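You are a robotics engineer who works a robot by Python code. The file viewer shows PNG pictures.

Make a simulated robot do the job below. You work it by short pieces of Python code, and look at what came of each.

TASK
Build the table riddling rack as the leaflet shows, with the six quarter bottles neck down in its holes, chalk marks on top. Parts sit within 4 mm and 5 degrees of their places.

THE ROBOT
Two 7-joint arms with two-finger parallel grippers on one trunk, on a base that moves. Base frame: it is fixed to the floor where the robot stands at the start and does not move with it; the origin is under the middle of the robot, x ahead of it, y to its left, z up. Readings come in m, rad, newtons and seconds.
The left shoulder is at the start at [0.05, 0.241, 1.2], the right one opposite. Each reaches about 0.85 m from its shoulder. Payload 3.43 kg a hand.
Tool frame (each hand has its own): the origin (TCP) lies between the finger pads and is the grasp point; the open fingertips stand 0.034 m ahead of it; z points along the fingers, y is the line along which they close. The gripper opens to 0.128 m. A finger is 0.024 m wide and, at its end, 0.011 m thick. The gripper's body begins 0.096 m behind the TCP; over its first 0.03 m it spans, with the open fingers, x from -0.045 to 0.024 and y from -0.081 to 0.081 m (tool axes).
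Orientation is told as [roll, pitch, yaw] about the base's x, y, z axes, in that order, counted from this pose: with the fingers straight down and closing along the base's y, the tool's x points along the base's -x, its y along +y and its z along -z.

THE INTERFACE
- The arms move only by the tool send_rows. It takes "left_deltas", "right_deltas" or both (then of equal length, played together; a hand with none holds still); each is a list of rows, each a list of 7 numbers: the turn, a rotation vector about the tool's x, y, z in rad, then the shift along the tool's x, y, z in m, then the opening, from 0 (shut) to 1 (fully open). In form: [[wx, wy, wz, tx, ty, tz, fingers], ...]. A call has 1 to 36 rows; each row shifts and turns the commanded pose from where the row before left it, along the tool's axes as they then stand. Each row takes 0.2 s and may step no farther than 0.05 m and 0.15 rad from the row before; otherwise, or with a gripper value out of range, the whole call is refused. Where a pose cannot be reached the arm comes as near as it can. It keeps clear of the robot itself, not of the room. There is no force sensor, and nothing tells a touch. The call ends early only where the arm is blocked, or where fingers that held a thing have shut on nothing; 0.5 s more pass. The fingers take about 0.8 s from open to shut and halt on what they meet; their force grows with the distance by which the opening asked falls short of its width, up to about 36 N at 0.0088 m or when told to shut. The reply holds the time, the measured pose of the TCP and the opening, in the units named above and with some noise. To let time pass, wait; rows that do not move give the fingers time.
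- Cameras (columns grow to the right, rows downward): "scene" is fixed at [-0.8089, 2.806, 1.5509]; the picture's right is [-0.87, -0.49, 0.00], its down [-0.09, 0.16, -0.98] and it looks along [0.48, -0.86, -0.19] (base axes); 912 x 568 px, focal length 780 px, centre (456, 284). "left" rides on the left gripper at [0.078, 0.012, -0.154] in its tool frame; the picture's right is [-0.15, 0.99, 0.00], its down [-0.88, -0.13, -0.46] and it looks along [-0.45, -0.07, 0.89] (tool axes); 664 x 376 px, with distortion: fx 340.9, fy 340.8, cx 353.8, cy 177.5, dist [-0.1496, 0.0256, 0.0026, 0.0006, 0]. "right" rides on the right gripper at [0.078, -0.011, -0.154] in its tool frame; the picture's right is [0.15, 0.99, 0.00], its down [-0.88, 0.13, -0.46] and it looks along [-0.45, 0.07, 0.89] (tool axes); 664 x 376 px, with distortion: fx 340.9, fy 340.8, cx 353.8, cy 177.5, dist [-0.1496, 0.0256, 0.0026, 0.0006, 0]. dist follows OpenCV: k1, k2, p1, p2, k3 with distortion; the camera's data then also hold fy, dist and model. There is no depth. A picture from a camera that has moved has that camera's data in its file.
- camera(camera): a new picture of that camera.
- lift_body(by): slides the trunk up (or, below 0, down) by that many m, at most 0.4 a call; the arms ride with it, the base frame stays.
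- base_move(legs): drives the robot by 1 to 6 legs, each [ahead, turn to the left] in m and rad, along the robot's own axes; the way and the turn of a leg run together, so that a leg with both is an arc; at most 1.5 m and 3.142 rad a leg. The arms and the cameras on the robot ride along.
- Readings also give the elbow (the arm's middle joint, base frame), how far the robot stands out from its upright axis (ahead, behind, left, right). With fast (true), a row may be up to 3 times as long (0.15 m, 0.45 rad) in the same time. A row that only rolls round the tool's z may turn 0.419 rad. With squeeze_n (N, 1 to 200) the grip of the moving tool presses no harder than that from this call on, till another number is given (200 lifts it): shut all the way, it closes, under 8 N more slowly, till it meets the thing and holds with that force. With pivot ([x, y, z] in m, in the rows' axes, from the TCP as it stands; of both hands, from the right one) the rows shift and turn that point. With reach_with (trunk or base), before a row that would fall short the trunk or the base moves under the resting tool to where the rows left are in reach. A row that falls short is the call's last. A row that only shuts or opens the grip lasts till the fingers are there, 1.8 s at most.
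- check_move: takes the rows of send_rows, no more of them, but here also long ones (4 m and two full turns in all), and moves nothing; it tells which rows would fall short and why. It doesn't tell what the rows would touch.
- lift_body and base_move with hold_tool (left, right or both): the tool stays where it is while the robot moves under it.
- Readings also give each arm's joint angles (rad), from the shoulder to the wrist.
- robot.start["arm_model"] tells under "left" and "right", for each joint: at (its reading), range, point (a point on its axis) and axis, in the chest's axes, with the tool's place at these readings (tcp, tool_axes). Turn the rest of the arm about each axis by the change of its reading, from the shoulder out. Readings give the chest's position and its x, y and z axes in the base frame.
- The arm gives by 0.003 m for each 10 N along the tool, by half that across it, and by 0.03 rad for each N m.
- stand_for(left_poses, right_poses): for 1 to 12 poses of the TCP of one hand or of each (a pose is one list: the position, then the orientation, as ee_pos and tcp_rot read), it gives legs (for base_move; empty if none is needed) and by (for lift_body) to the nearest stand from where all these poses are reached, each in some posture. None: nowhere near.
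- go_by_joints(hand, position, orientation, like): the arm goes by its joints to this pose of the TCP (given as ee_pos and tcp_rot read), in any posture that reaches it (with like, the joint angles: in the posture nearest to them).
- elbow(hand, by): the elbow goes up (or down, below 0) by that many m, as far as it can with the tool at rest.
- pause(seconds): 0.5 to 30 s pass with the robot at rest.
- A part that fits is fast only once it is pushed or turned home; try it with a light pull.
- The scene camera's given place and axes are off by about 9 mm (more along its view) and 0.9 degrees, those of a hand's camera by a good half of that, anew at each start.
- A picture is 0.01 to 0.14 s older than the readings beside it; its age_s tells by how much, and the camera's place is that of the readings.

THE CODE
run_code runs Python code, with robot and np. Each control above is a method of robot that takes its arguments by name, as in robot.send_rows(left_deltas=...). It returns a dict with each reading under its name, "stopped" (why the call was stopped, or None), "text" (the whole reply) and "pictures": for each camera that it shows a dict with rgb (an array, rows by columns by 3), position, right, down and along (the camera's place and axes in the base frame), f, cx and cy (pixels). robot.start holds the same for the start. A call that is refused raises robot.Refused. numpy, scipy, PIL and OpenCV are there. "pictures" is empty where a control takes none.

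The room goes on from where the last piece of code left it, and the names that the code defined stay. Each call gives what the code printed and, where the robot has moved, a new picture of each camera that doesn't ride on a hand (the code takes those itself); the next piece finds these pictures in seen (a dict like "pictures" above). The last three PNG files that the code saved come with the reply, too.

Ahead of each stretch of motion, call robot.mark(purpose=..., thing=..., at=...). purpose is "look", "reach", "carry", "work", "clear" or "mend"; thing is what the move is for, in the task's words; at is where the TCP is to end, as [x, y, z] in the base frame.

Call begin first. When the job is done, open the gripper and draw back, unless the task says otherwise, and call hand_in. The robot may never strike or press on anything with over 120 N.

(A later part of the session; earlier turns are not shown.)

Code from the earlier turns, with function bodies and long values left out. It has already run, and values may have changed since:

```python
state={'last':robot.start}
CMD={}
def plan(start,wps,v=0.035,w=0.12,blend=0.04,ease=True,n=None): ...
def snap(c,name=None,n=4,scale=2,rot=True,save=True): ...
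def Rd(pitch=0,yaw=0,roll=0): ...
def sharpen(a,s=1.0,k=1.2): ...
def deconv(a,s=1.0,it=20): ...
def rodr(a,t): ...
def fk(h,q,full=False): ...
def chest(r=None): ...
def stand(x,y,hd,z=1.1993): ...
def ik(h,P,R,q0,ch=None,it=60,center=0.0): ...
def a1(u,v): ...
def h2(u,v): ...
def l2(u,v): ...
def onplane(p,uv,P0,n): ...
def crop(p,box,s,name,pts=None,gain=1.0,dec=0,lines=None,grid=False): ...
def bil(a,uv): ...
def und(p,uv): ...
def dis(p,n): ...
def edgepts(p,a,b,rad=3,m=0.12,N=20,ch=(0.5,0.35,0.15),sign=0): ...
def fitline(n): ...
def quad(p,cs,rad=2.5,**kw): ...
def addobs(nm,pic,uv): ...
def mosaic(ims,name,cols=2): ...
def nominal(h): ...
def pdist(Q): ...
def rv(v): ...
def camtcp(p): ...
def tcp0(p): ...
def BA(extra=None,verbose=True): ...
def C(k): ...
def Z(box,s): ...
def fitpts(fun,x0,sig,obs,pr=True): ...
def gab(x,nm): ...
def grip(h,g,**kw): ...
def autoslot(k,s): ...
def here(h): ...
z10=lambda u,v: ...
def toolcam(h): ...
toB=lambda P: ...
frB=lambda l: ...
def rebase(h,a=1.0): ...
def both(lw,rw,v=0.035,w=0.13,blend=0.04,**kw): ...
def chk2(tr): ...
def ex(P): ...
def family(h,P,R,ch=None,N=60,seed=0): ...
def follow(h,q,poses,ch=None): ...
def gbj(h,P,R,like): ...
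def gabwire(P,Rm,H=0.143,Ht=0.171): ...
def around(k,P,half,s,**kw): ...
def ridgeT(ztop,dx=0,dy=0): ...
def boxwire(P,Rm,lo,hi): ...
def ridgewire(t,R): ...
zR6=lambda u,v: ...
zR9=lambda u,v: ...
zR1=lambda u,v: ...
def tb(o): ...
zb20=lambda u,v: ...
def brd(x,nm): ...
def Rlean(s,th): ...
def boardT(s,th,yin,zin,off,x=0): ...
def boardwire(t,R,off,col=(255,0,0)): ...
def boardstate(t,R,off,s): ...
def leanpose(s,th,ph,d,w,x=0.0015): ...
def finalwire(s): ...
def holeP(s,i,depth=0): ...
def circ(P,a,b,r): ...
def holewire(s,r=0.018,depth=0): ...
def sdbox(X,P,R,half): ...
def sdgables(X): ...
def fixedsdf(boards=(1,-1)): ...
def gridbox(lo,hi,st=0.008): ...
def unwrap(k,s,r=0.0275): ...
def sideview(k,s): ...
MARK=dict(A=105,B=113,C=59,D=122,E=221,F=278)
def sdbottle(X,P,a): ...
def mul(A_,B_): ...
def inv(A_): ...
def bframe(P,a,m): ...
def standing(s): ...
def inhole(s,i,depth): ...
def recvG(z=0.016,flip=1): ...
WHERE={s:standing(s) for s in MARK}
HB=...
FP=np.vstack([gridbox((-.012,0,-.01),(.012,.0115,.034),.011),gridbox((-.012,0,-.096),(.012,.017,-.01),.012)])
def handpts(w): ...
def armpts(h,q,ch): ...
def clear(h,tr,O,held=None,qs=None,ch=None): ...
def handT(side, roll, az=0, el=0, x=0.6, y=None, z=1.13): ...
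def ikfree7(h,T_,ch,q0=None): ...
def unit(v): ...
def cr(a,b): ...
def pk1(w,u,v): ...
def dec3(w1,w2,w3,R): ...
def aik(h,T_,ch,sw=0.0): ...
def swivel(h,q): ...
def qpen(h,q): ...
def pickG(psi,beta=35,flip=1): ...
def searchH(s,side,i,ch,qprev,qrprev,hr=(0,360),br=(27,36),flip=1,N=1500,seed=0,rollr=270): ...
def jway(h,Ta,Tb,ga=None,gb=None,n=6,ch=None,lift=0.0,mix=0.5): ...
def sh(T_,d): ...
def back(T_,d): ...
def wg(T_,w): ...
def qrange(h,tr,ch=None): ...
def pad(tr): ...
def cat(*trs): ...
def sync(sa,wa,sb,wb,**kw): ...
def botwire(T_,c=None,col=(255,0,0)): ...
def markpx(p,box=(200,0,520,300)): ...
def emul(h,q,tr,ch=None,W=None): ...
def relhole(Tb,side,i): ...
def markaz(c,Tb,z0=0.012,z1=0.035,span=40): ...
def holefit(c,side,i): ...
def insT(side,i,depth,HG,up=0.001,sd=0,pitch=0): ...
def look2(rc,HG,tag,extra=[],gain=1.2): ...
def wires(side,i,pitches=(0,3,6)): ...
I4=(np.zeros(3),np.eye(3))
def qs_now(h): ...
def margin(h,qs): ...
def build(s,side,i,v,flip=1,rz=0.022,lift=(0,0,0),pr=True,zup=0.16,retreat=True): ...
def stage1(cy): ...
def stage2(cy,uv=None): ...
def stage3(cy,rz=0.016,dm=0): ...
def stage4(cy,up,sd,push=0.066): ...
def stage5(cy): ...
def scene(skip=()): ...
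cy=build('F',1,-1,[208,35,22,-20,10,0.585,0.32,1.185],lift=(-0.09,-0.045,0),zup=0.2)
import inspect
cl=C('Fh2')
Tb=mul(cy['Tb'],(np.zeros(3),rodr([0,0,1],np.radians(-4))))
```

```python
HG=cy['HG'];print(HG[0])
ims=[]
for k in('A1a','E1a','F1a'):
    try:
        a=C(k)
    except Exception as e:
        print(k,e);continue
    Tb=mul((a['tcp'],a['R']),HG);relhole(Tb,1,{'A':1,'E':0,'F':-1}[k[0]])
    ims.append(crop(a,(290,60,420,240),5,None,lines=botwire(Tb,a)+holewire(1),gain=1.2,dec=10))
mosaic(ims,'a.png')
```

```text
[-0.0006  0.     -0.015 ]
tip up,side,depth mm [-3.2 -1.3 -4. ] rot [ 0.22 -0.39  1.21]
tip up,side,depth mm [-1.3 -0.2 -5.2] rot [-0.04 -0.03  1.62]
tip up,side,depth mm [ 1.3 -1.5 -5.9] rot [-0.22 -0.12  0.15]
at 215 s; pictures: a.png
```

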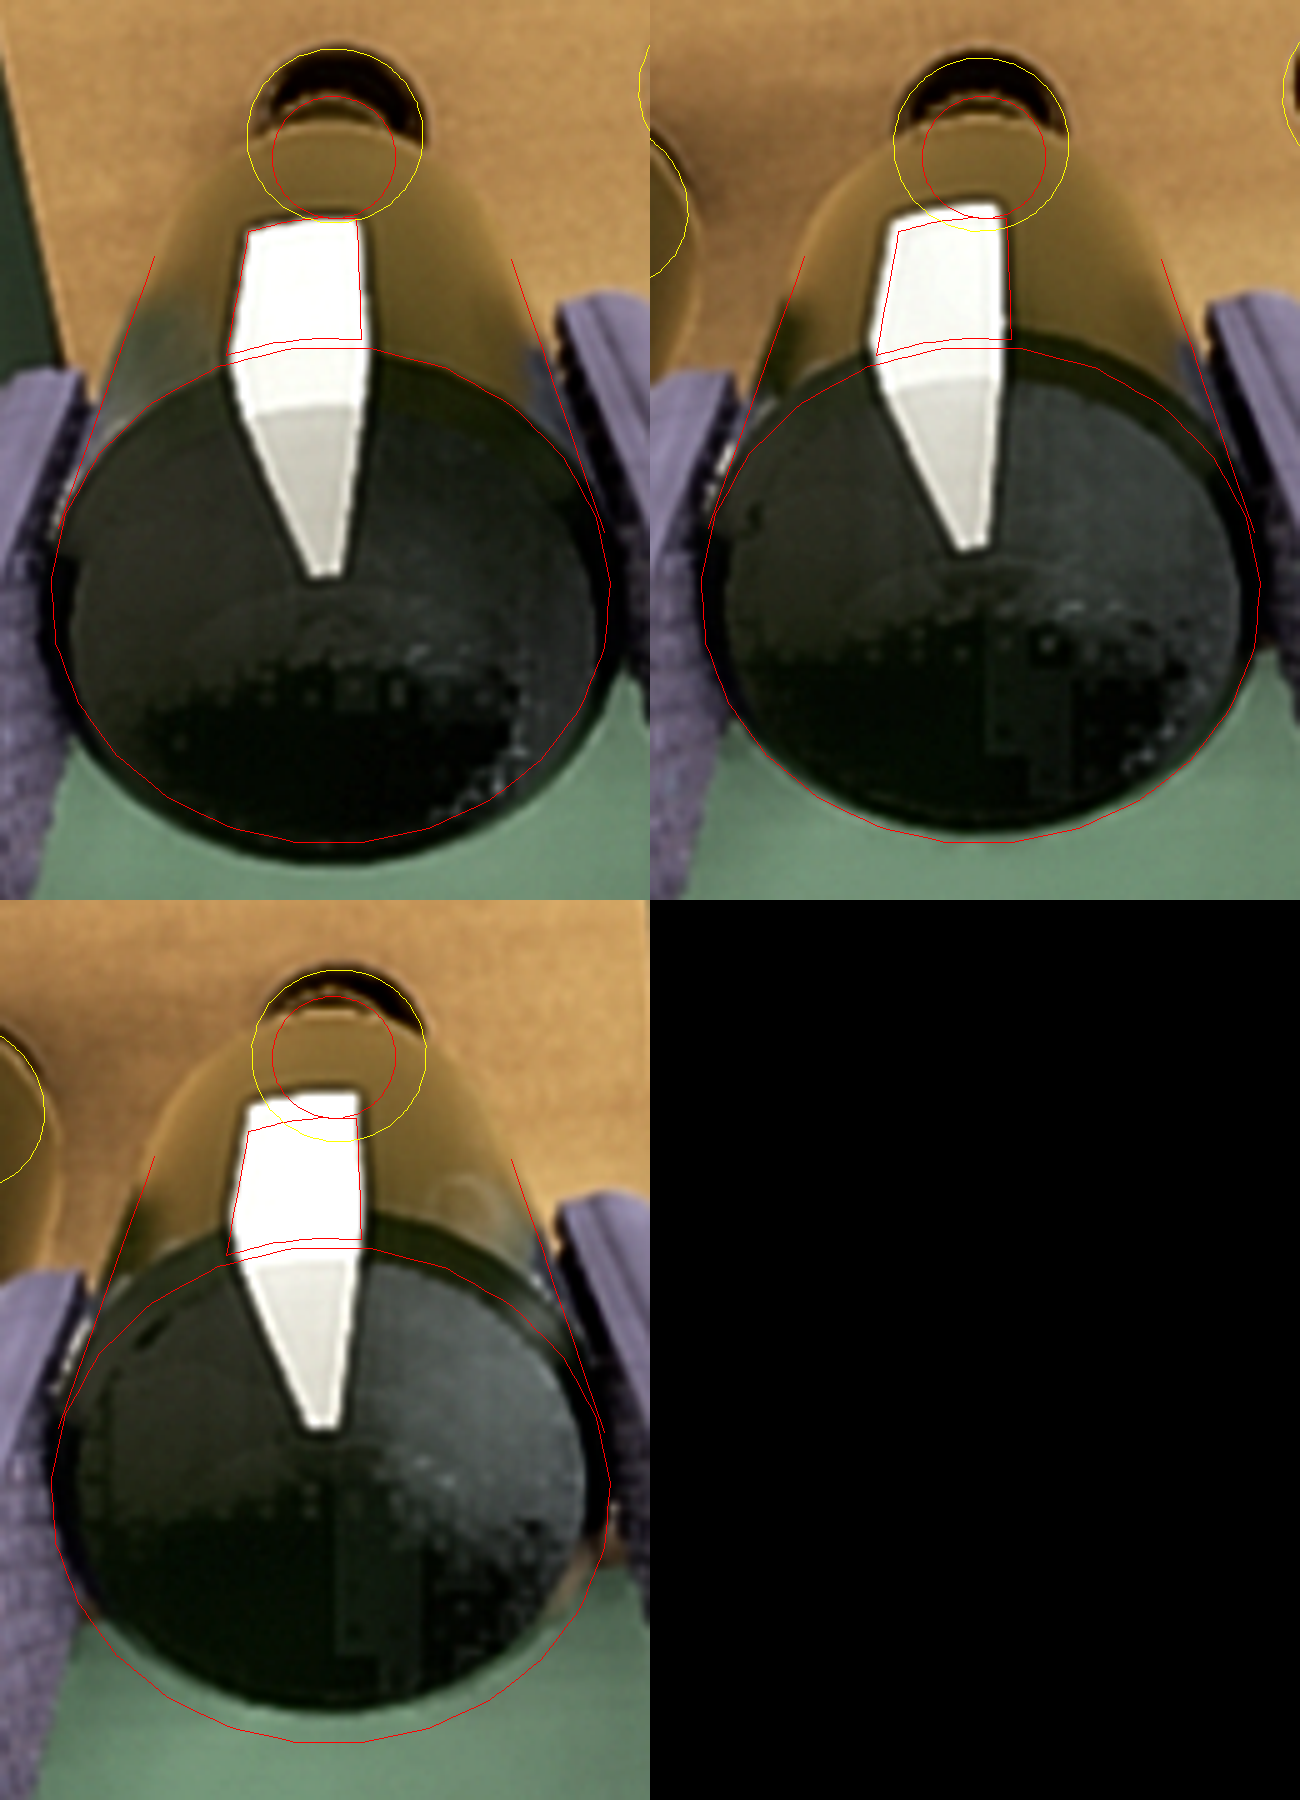

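```python
ims=[]
HG2=(HG[0]+[0.0016,0,0.0005],HG[1])
for k in('A1a','E1a','F1a'):
    a=C(k);Tb=mul((a['tcp'],a['R']),HG2 if k[0]=='F' else HG)
    ims.append(crop(a,(332,62,382,100),13,None,gain=1.3,dec=10))
for k in('A1a','E1a','F1a'):
    a=C(k);Tb=mul((a['tcp'],a['R']),HG2 if k[0]=='F' else HG)
    ims.append(crop(a,(332,62,382,100),13,None,gain=1.3,dec=10,lines=botwire(Tb,a)+holewire(1)+[(circ(Tb[0]+Tb[1][:,2]*.194,Tb[1][:,0],Tb[1][:,1],.0155),(0,255,255))]))
from PIL import Image
W=Image.new('RGB',(1950,988))
for j,im in enumerate(ims): W.paste(im,((j%3)*650,(j//3)*494))
W.save('a.png')
a=C('F1a');Tb=mul((a['tcp'],a['R']),HG2);b=C('F1b')
mosaic([crop(a,(290,60,420,240),5,None,lines=botwire(Tb,a)+holewire(1),gain=1.2,dec=10),crop(b,(230,0,380,120),7,None,lines=botwire(Tb,b),gain=1.4)],'b.png')
```

```text
at 215 s; pictures: a.png
```

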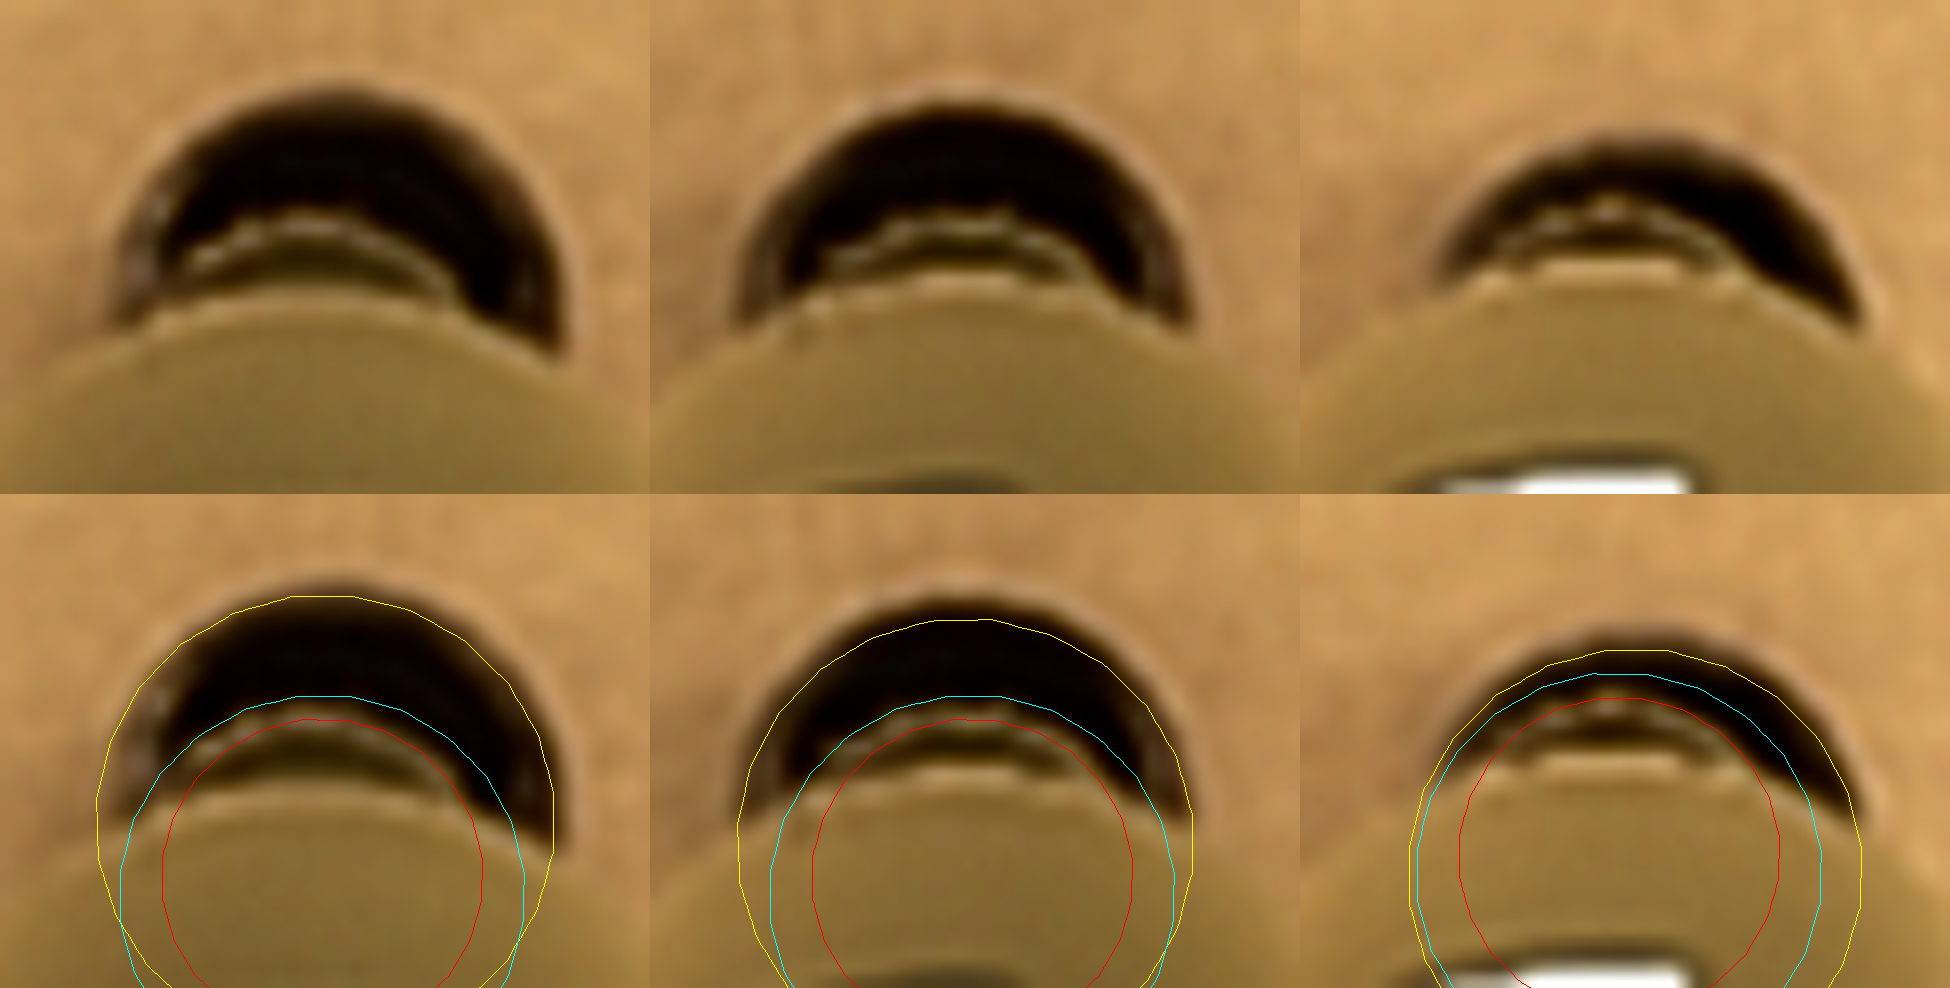

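```python
print(stage4(cy,-0.0008,0.0016,push=0.0655))
```

```text
tip up,side,depth mm [-0.4  1.8 13.1] rot [-0.15 -0.16  0.11]
left pos [0.5234 0.4102 0.9859] rpy [ 1.7 54.9 95.6] grip 0.0548 err mm [2.3 4.8 3.8] deg [ 0.04 -0.14 -0.1 ] q [ 0.5   1.49 -0.69  1.82 -0.71  1.32 -1.58]
tip up,side,depth mm [-0.7 -1.  59.6] rot [-0.01 -0.03  0.16]
True
at 218 s; pictures: scene, a.png
```

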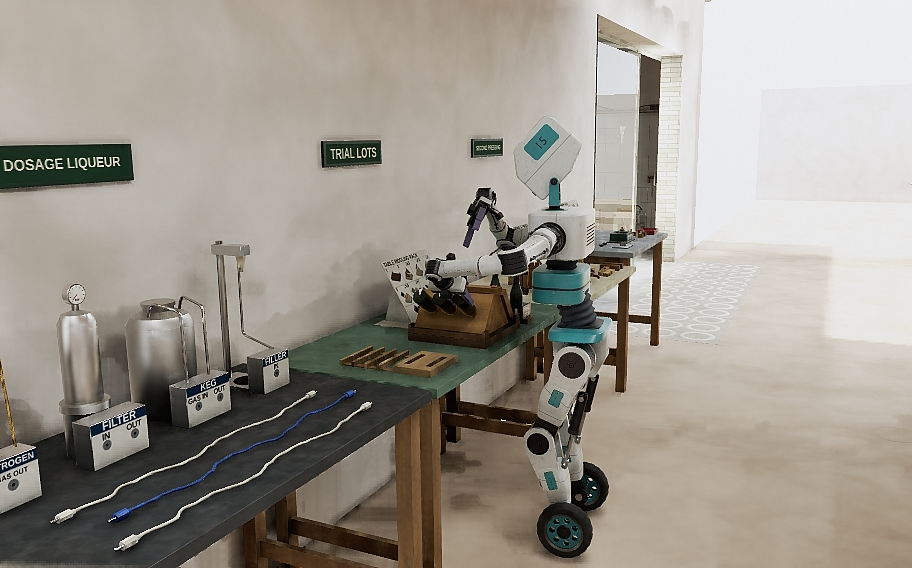

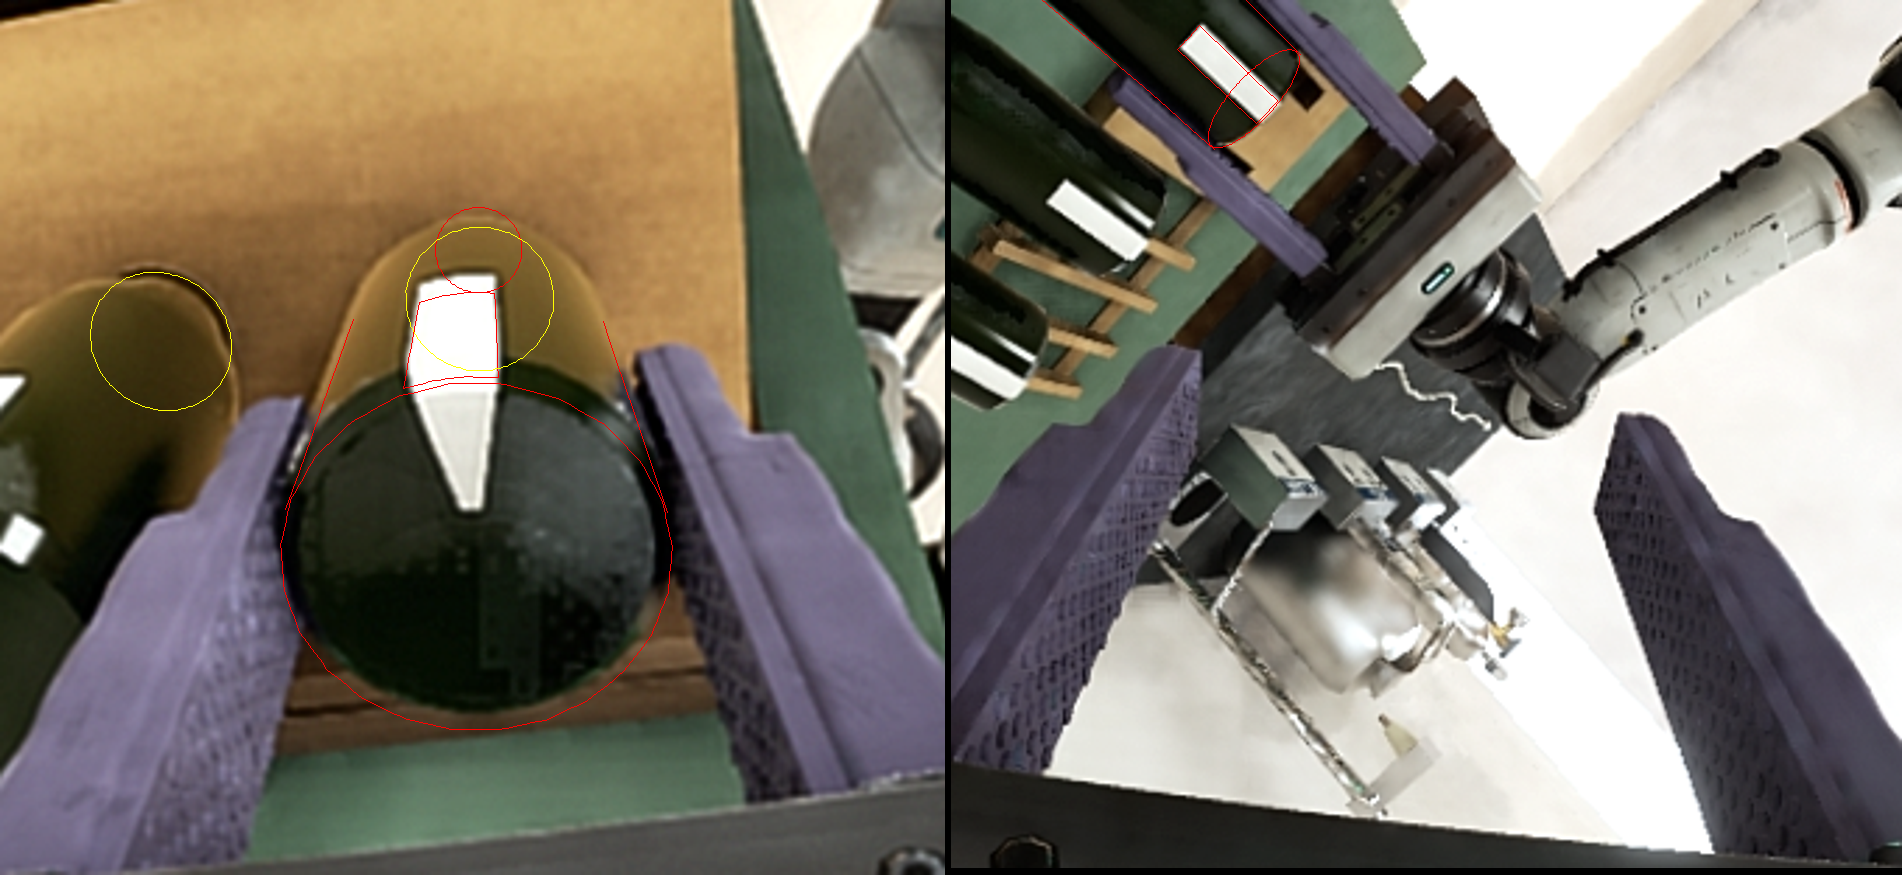

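```python
cy['sd']=0.0008
stage5(cy)
snap('right','F5b',save=False);b=C('F5b')
Ls=[]
for s_ in 'AEF': Ls+=botwire(WHERE[s_],b)
crop(b,(0,0,400,260),4,'b.png',lines=Ls,gain=1.4)
```

```text
left pos [0.5222 0.4069 0.9791] rpy [ 2.2 57.2 96. ] grip 0.0627 err mm [ 0.5 -2.1  0.4] deg [-0.21  0.01 -0.02] q [ 0.47  1.48 -0.7   1.8  -0.68  1.31 -1.62]
mark from -11.2 to 13.5
at 221 s; pictures: scene, a.png, b.png
```

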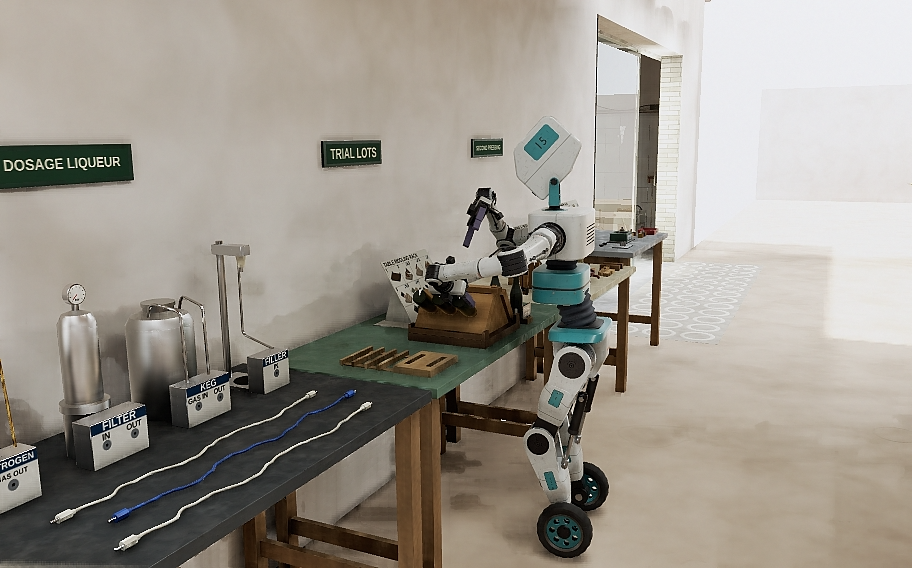

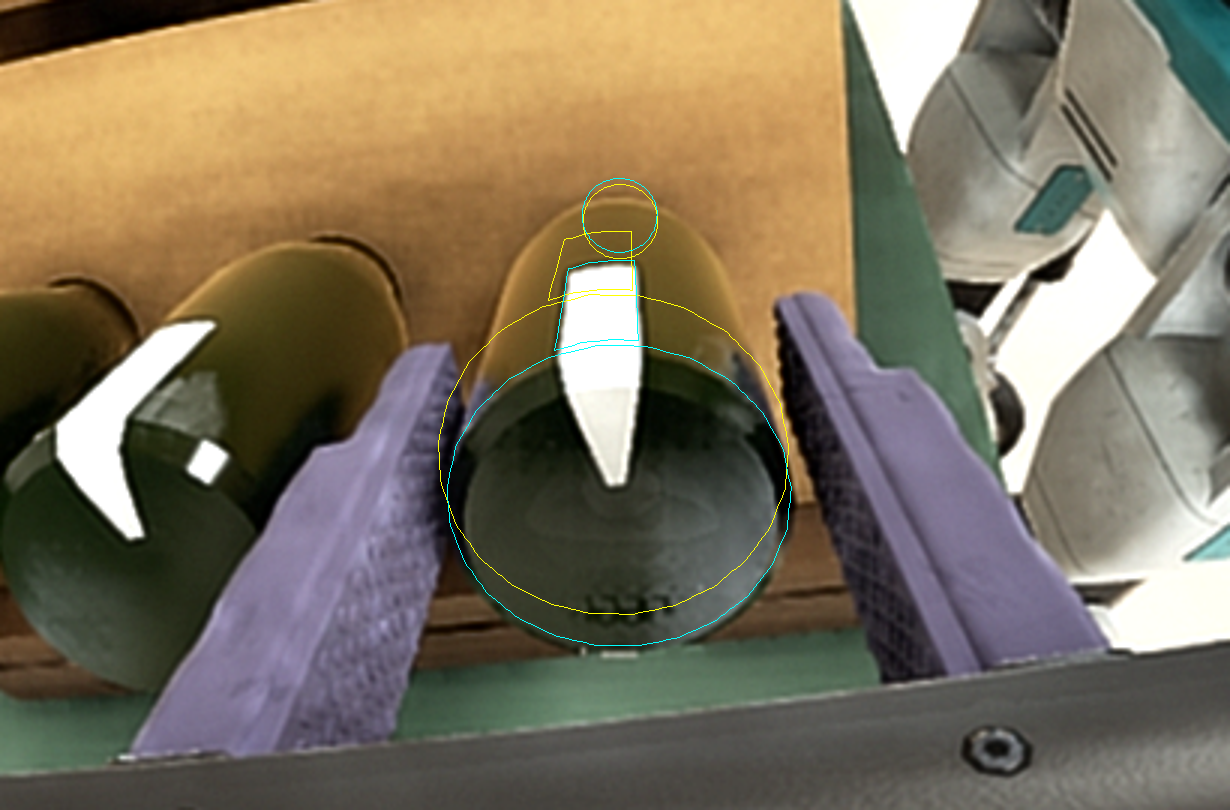

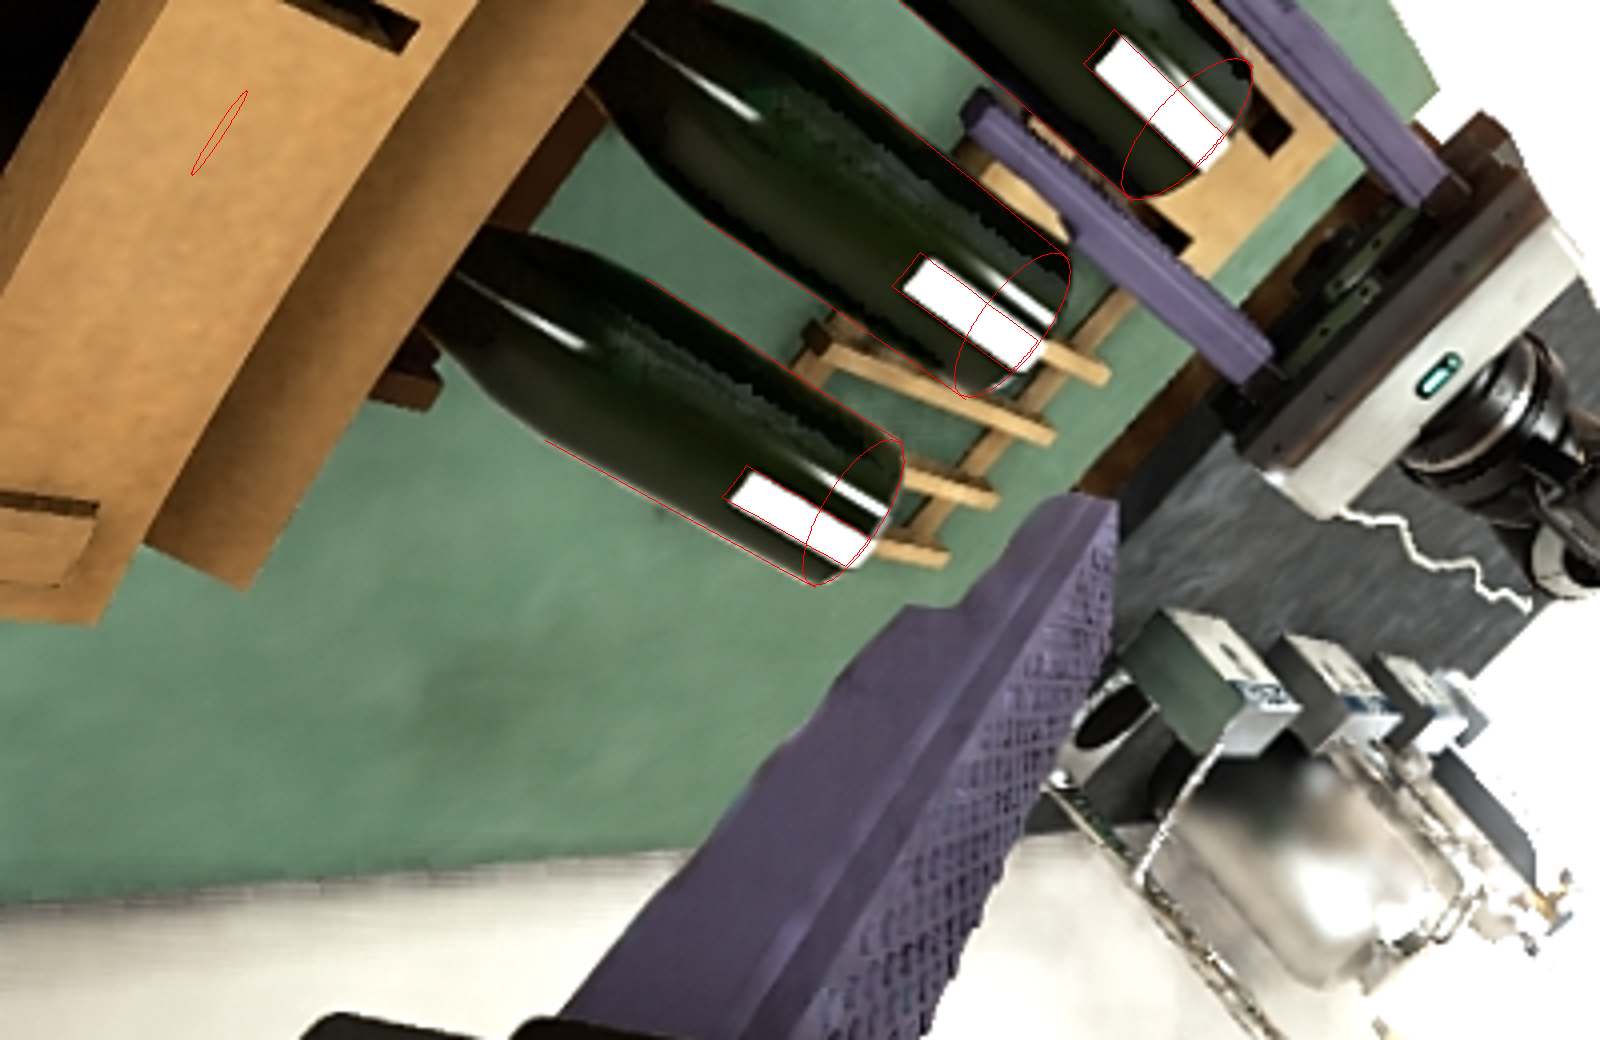

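```python
src=inspect.getsource(searchH).replace("def searchH(","def searchH2(").replace("-45,-10,.55,.15 if side==1 else -.1,1.10]","-50,-25,.55,-.22,1.10]").replace("45,30,.76,.36 if side==1 else .12,1.24]","45,30,.78,.12,1.24]").replace("[.62,.25 if side==1 else 0,1.1]","[.64,-0.05,1.1]")
exec(src)
import time
t0=time.time()
RES={}
for hd in(-25,):
    ch=stand(0.2305,0.0657,hd);print('heading',hd)
    qp,qr=qs_now('left'),qs_now('right')
    for s,i in(('D',1),('B',0),('C',-1)):
        for br in((0,0.01),(27,36)):
            v=searchH2(s,-1,i,ch,qp,qr,br=br,N=700,rollr=90);RES[hd,s,br[0]]=v
        G=pickG(v[0]-MARK[s],v[1]);H=handT(-1,*v[2:]);qp=aik('left',mul(H,G),ch);qr=aik('right',mul(inhole(-1,i,0.06),recvG()),ch)
print(time.time()-t0)
```

```text
heading -25
D flip 1 7.75 [ 14.47   0.01  56.64 -27.13 -22.32   0.76  -0.19   1.22]
   pen 0.0 [ 1.5  0.2 -1.6  1.1 -1.6  1.5 -1.6] [ 1.3  0.7 -1.5  1.   0.4  1.3 -1.6] [ 1.8  0.4 -1.6  1.  -0.4  1.1 -2.2] [ 1.5  0.2 -1.6  1.  -0.7  1.3 -1.4]
D flip 1 7.95 [ 91.7   36.     7.98 -28.85 -21.08   0.78  -0.18   1.17]
   pen 0.0 [ 1.3  0.7 -1.6  1.5 -1.5  0.8 -0.4] [ 1.5  0.9 -1.6  1.5 -0.2  0.6  1.1] [ 1.7  0.4 -1.6  1.  -0.4  1.1 -1.4] [ 1.5  0.2 -1.6  1.  -0.7  1.3 -1.4]
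B flip 1 7.43 [127.69   0.     7.87 -18.65 -12.2    0.73  -0.12   1.24]
   pen 0.0 [ 1.5  0.1 -1.6  1.6 -1.7  1.5  1.1] [ 1.5  1.1 -1.5  1.6  0.3  0.9  1.5] [ 1.7  0.4 -1.5  1.2 -0.2  1.  -1.4] [ 1.5  0.5 -1.6  1.5 -0.7  1.1 -1.3]
B flip 1 7.24 [ 76.88  33.43 -11.36 -15.88  -7.88   0.73  -0.13   1.17]
   pen 0.0 [ 1.4  0.5 -1.7  2.  -2.   0.8  0.2] [ 1.8  1.2 -1.6  2.  -0.9  0.5  2.1] [ 1.6  0.5 -1.6  1.2 -0.2  1.1 -1.3] [ 1.5  0.5 -1.6  1.5 -0.7  1.1 -1.3]
C flip 1 10.15 [223.13   0.01 -59.89 -37.14  30.     0.72  -0.22   1.22]
   pen 0.64 [ 1.5 -0.2 -1.6  0.6 -1.6  1.5  2.1] [ 1.9  0.3 -1.6  0.6 -0.4  1.6 -0.4] [ 1.4  0.7 -1.6  1.4  0.7  0.9 -1.2] [ 1.5  0.7 -1.6  1.8 -0.8  1.  -1.2]
C flip 1 7.63 [122.77  28.76  68.12 -35.15 -25.     0.68  -0.14   1.2 ]
   pen 0.0 [ 1.4  0.2 -1.7  1.5 -2.1  1.1  0.9] [ 1.5  0.9 -1.6  1.5 -0.1  1.1  1.5] [ 1.8  0.7 -1.5  1.7 -0.8  0.7 -1.9] [ 1.5  0.7 -1.6  1.8 -0.8  1.  -1.2]
10.230473279953003
at 221 s; pictures: none, as the robot has not moved
```

```python
print(HB.min(0),HB.max(0),HB.shape,FP.min(0),FP.max(0));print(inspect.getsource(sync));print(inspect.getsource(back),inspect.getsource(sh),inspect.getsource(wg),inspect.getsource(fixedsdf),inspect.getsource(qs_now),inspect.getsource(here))
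from scipy.spatial import cKDTree
def twoarm(tr,Q,ch,held=None):
    best=(9,None,None)
    for k in range(len(tr['left'])):
        Hh={h:tr[h][k][0]+handpts(max(tr[h][k][2]*.128,.054))@tr[h][k][1].T for h in tr};A={h:armpts(h,Q[h][k],ch) for h in tr}
        tl,trr=cKDTree(Hh['left']),cKDTree(Hh['right'])
        c=[(tl.query(Hh['right'])[0].min(),'hh'),(tl.query(A['right'])[0].min()-.05,'Lhand-Rarm'),(trr.query(A['left'])[0].min()-.05,'Rhand-Larm'),(cKDTree(A['left']).query(A['right'])[0].min()-.1,'aa')]
        if held:
            T_=mul(tr[held[0]][k],held[1]);o='left' if held[0]=='right' else 'right';c.append((sdbottle(Hh[o],T_[0],T_[1][:,2]).min(),'bottle-hand'))
        d,n=min(c)
        if d<best[0]: best=(round(float(d),3),n,k)
    return best
def dry(sim,tr,name,O,held=None,skip=(0,0),pr=True):
    n=max(len(v) for v in tr.values());tr={h:(lambda v:v+[v[-1]]*(n-len(v)))(tr.get(h) or [sim['P'][h]]) for h in('left','right')}
    Q={h:emul(h,sim['q'][h],tr[h],sim['ch']) for h in tr}
    if pr:
        print(name,n,'rows; two-arm',twoarm(tr,Q,sim['ch'],held))
        for j,h in enumerate(tr):
            if np.abs(Q[h]-sim['q'][h]).max()<.02: continue
            e=max(np.linalg.norm(sim['ch'][0]+sim['ch'][1]@fk(h,q)[0]-P[0]) for q,P in zip(Q[h],tr[h]));k=skip[j]
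            print('   ',h[0],Q[h][-1].round(2),'marg',margin(h,Q[h]).min(),'q6',Q[h][:,5].min().round(2),'dq',np.abs(np.diff(np.vstack([sim['q'][h],Q[h]]),axis=0)).max().round(2),'ERR' if e>.002 else '',clear(h,tr[h][k:],O,held[1] if held and held[0]==h else None,Q[h][k:],sim['ch']))
    for h in tr: sim['q'][h]=Q[h][-1];sim['P'][h]=tr[h][-1]
    return Q
def simnow(): return dict(ch=chest(),q={h:qs_now(h) for h in('left','right')},P={h:list(CMD[h]) for h in('left','right')})
```

```text
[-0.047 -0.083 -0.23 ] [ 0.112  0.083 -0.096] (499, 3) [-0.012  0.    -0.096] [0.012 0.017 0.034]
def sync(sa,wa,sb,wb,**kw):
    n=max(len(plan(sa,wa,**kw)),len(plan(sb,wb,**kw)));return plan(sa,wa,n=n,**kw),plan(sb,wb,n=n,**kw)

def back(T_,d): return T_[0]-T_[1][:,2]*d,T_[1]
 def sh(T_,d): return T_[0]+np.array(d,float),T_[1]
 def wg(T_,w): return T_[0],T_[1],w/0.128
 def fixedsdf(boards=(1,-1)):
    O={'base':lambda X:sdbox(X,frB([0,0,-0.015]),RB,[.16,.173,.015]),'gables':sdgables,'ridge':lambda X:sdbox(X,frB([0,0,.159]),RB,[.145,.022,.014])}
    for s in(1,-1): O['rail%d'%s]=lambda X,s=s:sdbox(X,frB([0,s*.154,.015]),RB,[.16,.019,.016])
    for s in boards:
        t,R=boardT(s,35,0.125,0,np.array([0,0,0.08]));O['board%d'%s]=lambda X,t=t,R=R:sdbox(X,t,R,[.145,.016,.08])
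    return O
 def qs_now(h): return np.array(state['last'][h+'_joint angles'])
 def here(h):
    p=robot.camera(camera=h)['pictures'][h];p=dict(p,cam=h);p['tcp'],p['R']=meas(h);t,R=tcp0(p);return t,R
at 221 s; pictures: none, as the robot has not moved
```

```python
def rotabout(T_,c,deg):
    R=rodr([0,0,1],np.radians(deg));c=np.array([c[0],c[1],0.]);return c+R@(T_[0]-c),R@T_[1]
def poses(s,i,v,rz):
    G=pickG(v[0]-MARK[s],v[1]);H=handT(-1,*v[2:]);Tp=mul(standing(s),G);RG=recvG(rz)
    pre=sh(Tp,[0,0,0.11]) if v[1]<20 else sh(back(Tp,0.05),[0,0,0.06]);top=sh(pre,[0,0,1.085-pre[0][2]])
    return G,H,Tp,RG,pre,top,back(mul(H,RG),0.08)
def cyc(sim,s,i,v,sb,lift=(0,0,0),zup=0.16,first=False,bo=(0.05,0.02),pr=True):
    rz=0.022 if v[1]<20 else 0.016;G,H,Tp,RG,pre,top,app=poses(s,i,v,rz);ch=sim['ch'];P=sim['P'];O=scene((s,));g=0.085/.128
    SB=sh(app,sb)
    if first: tA={'left':plan(P['left'],[wg(pre,0.085)],v=0.035)}
    else:
        b=back(P['right'],0.07)
        tA={'right':plan(P['right'],[b]+jway('right',b,SB,P['right'][2],g,n=3,ch=ch),v=0.04,w=0.12,blend=0.02),
            'left':[P['left']]*2+plan(P['left'],jway('left',P['left'],top,P['left'][2],g,n=4,ch=ch)+[pre],v=0.045,w=0.14,blend=0.03)}
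    dry(sim,tA,s+' reach',scene(),skip=(0,4),pr=pr)
    dry(sim,{'left':plan(P['left'],[wg(Tp,0.072)],v=0.028)},'down',O,pr=pr)
    lift=np.array(lift,float);w3=[sh(Tp,[0,0,0.04]),sh(Tp,lift*0.5+[0,0,0.10])]+jway('left',sh(Tp,lift+[0,0,zup]),mul(H,G),n=5,ch=ch)
    P['left']=[P['left'][0],P['left'][1],0];t3=plan(P['left'],w3,v=0.04,w=0.13,blend=0.03);ta=plan(P['right'],[app],v=0.03)
    dry(sim,{'left':t3,'right':[P['right']]*max(0,len(t3)-len(ta))+ta},'carry',O,('left',inv(G)),skip=(2,0),pr=pr)
    dry(sim,{'right':plan(P['right'],[wg(mul(H,RG),0.07)])},'recv',O,pr=pr)
    HG=inv(RG);P['left']=[P['left'][0],P['left'][1],g];P['right']=[P['right'][0],P['right'][1],0]
    dry(sim,trE(P,H,i,HG,bo),'to hover',{k:f for k,f in O.items() if k!='board-1'},('right',HG),pr=pr)
    dry(sim,{'right':plan(P['right'],[wg(insT(-1,i,0.061,HG),0.063)],v=0.02)},'insert',{k:f for k,f in O.items() if k!='board-1'},('right',HG),pr=pr)
    return dict(s=s,side=-1,i=i,pk='left',rc='right',G=G,H=H,RG=RG,rz=rz,tA=tA,w3=w3,app=app,SB=SB,v=v,bo=bo,Tp=Tp)
def trE(P,H,i,HG,bo):
    tl=plan(P['left'],[sh(back(P['left'],bo[0]),[0,0,bo[1]])],v=0.03)
    return {'left':tl,'right':[P['right']]*1+plan(P['right'],[insT(-1,i,-0.055,HG),insT(-1,i,-0.008,HG)],v=0.035,w=0.12,blend=0.025)}
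def preturn(sim,s,i,v,sb,dth):
    G,H,Tp,RG,pre,top,app=poses(s,i,v,0.016);c=state['last']['robot x, y, heading'];P=sim['P'];ch=sim['ch'];g=0.085/.128
    L=rotabout(sh(top,[0,0,0.01]),c,-dth);R_=rotabout(sh(app,sb),c,-dth);b=back(P['left'],0.07);b2=sh(b,[0.02,-0.01,0.07])
    tl=plan(P['left'],[b,b2]+jway('left',b2,L,P['left'][2],g,n=4,ch=ch,lift=0.015),v=0.04,w=0.13,blend=0.025)
    trr=plan(P['right'],jway('right',P['right'],R_,g,g,n=4,ch=ch),v=0.04,w=0.13)
    tr={'left':tl,'right':trr};dry(sim,tr,'preturn',scene(),skip=(4,0))
    w={h:[list(rotabout(P[h],c,a))+[P[h][2]] for a in np.linspace(0,dth,15)] for h in P}
    for h in P: print('  sweep',h,clear(h,w[h],scene()),min(clear(h,[w[h][k]],scene(),None,[sim['q'][h]],rotabout(ch,c,a))['arm'] for k,a in enumerate(np.linspace(0,dth,15))));P[h]=w[h][-1]
    sim['ch']=rotabout(ch,c,dth);return tr
W0=dict(WHERE)
vD=[92,35,8,-27,-15,.77,-.12,1.15];vB=[77,33,-11,-16,-10,.70,-.10,1.16];vC=[110,30,50,-30,-20,.64,-.10,1.18]
sbD=[-0.06,-0.12,0.0];sbB=[-0.02,-0.12,0.0];sbC=[-0.02,-0.2,0]
sim=simnow();tr0=preturn(sim,'D',1,vD,sbD,-35)
for s,i,v,sb in(('D',1,vD,sbD),('B',0,vB,sbB),('C',-1,vC,sbC)):
    c_=cyc(sim,s,i,v,sb,first=s=='D');WHERE[s]=insT(-1,i,0.061,I4,0.0005,0,2.7)
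WHERE.update(W0)
```

```text
preturn 18 rows; two-arm (0.116, 'hh', 11)
    l [ 1.3   0.66 -0.88  1.61 -1.63  1.5  -0.24] marg 0.3 q6 1.34 dq 0.25  {'hand': (0.05, 'bottleE', 0), 'arm': (0.137, 'bottleF', 8)}
    r [ 1.17  0.6  -0.63  1.13 -0.97  1.51 -1.24] marg 0.49 q6 1.29 dq 0.07  {'hand': (0.125, 'ridge', 6), 'arm': (0.091, 'bottleB', 0)}
  sweep left {'hand': (0.058, 'ridge', 1)} (0.084, 'bottleE', 0)
  sweep right {'hand': (0.139, 'bottleC', 12)} (0.095, 'bottleC', 0)
D reach 5 rows; two-arm (0.194, 'hh', 4)
    l [ 1.1   0.7  -0.94  1.65 -1.73  1.31 -0.31] marg 0.53 q6 1.31 dq 0.07  {'hand': (0.03, 'bottleD', 2), 'arm': (0.069, 'bottleA', 4)}
down 6 rows; two-arm (0.187, 'hh', 2)
    l [ 0.96  0.61 -1.02  1.52 -1.85  1.13 -0.4 ] marg 0.71 q6 1.13 dq 0.04  {'hand': (0.05, 'leaflet', 5), 'arm': (0.013, 'ridge', 5)}
carry 24 rows; two-arm (0.034, 'bottle-hand', 23)
    l [ 0.83  0.88 -0.56  1.67 -1.11  0.93  1.65] marg 0.63 q6 0.93 dq 0.1  {'hand': (0.089, 'leaflet', 20), 'held': (0.08, 'leaflet', 0), 'arm': (0.017, 'bottleE', 21)}
    r [ 1.2   0.39 -0.73  1.2  -1.09  1.28 -1.13] marg 0.49 q6 1.28 dq 0.05  {'hand': (0.14, 'bottleC', 19), 'arm': (0.217, 'bottleC', 23)}
recv 5 rows; two-arm (0.009, 'hh', 4)
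    r [ 1.19  0.25 -0.8   1.17 -1.17  1.15 -1.11] marg 0.65 q6 1.15 dq 0.05  {'hand': (0.122, 'bottleC', 4), 'arm': (0.162, 'bottleC', 4)}
to hover 9 rows; two-arm (-0.004, 'bottle-hand', 2)
    l [ 0.82  0.99 -0.47  1.69 -1.    1.02  1.64] marg 0.83 q6 0.95 dq 0.04  {'hand': (0.091, 'leaflet', 0), 'arm': (0.019, 'bottleE', 0)}
    r [ 1.23  0.11 -1.02  1.   -1.21  1.51 -1.26] marg 0.44 q6 1.15 dq 0.09  {'hand': (0.067, 'bottleC', 7), 'held': (0.04, 'gables', 8), 'arm': (0.103, 'bottleC', 8)}
insert 6 rows; two-arm (0.034, 'hh', 5)
    r [ 1.16  0.03 -1.08  1.03 -1.27  1.39 -1.24] marg 0.43 q6 1.39 dq 0.03  {'hand': (0.067, 'bottleC', 0), 'held': (0.02, 'gables', 3), 'arm': (0.067, 'bottleC', 5)}
B reach 25 rows; two-arm (0.046, 'hh', 0)
    l [ 1.07  0.53 -1.06  2.15 -1.88  1.41  0.09] marg 0.37 q6 1.02 dq 0.1  {'hand': (0.03, 'bottleB', 23), 'arm': (0.031, 'bottleE', 4)}
    r [ 1.21  0.55 -0.68  1.   -0.82  1.67 -1.03] marg 0.34 q6 1.41 dq 0.07  {'hand': (0.072, 'bottleC', 0), 'arm': (0.147, 'bottleC', 0)}
down 6 rows; two-arm (0.1, 'hh', 1)
    l [ 0.9   0.48 -1.22  2.01 -2.11  1.24  0.  ] marg 0.37 q6 1.24 dq 0.06  {'hand': (0.0, 'slate', 4), 'arm': (-0.013, 'ridge', 5)}
carry 27 rows; two-arm (0.034, 'bottle-hand', 26)
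    l [ 0.64  0.96 -0.3   2.1  -1.41  1.    2.33] marg 0.41 q6 1.0 dq 0.1  {'hand': (0.059, 'slate', 0), 'held': (0.021, 'slate', 0), 'arm': (0.003, 'bottleE', 21)}
    r [ 1.14  0.46 -0.74  1.3  -0.9   1.37 -0.88] marg 0.34 q6 1.37 dq 0.07  {'hand': (0.136, 'bottleC', 26), 'arm': (0.214, 'bottleC', 26)}
recv 5 rows; two-arm (0.012, 'hh', 4)
    r [ 1.12  0.35 -0.81  1.36 -0.98  1.21 -0.83] marg 0.66 q6 1.21 dq 0.05  {'hand': (0.121, 'bottleC', 4), 'arm': (0.163, 'bottleC', 4)}
to hover 9 rows; two-arm (0.002, 'bottle-hand', 1)
    l [ 0.6   1.08 -0.13  2.1  -1.23  1.07  2.29] marg 0.41 q6 1.01 dq 0.06  {'hand': (0.093, 'ridge', 0), 'arm': (0.015, 'bottleE', 0)}
    r [ 1.12  0.35 -1.02  1.49 -1.2   1.41 -1.06] marg 0.53 q6 1.21 dq 0.07  {'hand': (0.024, 'bottleD', 8), 'held': (0.025, 'bottleD', 5), 'arm': (0.117, 'bottleC', 8)}
insert 6 rows; two-arm (0.053, 'hh', 5)
    r [ 1.05  0.27 -1.1   1.51 -1.29  1.29 -1.03] marg 0.61 q6 1.29 dq 0.03  {'hand': (0.005, 'bottleD', 5), 'held': (0.026, 'bottleD', 5), 'arm': (0.083, 'bottleC', 5)}
C reach 24 rows; two-arm (0.063, 'hh', 0)
    l [ 1.28  0.28 -1.21  1.64 -2.08  1.39  0.48] marg 0.4 q6 1.07 dq 0.11  {'hand': (0.029, 'bottleC', 22), 'arm': (0.036, 'bottleE', 4)}
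    r [ 1.12  0.86 -0.49  1.34 -0.92  1.62 -1.83] marg 0.39 q6 1.32 dq 0.1  {'hand': (0.088, 'bottleC', 0), 'arm': (0.177, 'bottleC', 0)}
down 6 rows; two-arm (0.107, 'hh', 0)
    l [ 1.14  0.22 -1.31  1.47 -2.22  1.19  0.42] marg 0.62 q6 1.19 dq 0.05  {'hand': (0.058, 'table', 5), 'arm': (0.023, 'ridge', 5)}
carry 25 rows; two-arm (0.034, 'bottle-hand', 24)
    l [ 0.74  0.79 -0.39  1.78 -0.92  1.27  2.24] marg 0.39 q6 1.22 dq 0.09  {'hand': (0.075, 'ridge', 22), 'held': (0.082, 'table', 0), 'arm': (-0.003, 'bottleE', 22)}
    r [ 1.09  0.72 -0.64  1.88 -1.14  1.17 -1.41] marg 0.39 q6 1.17 dq 0.09  {'hand': (0.185, 'bottleB', 24), 'arm': (0.295, 'table', 24)}
recv 5 rows; two-arm (0.017, 'hh', 4)
    r [ 1.11  0.56 -0.79  1.87 -1.32  1.04 -1.33] marg 0.63 q6 1.04 dq 0.06  {'hand': (0.126, 'bottleB', 4), 'arm': (0.267, 'table', 4)}
to hover 11 rows; two-arm (0.012, 'bottle-hand', 1)
    l [ 0.78  0.86 -0.32  1.71 -0.83  1.39  2.23] marg 0.62 q6 1.29 dq 0.04  {'hand': (0.078, 'ridge', 0), 'arm': (-0.002, 'bottleE', 0)}
    r [ 1.04  0.58 -1.04  1.85 -1.17  1.31 -0.95] marg 0.63 q6 1.04 dq 0.06  {'hand': (0.024, 'bottleB', 10), 'held': (0.007, 'bottleB', 6), 'arm': (0.244, 'bottleB', 10)}
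insert 6 rows; two-arm (0.088, 'hh', 5)
    r [ 0.99  0.47 -1.14  1.87 -1.31  1.19 -0.9 ] marg 0.64 q6 1.19 dq 0.03  {'hand': (0.005, 'bottleB', 5), 'held': (0.019, 'gables', 4), 'arm': (0.176, 'bottleB', 5)}
at 221 s; pictures: none, as the robot has not moved
```

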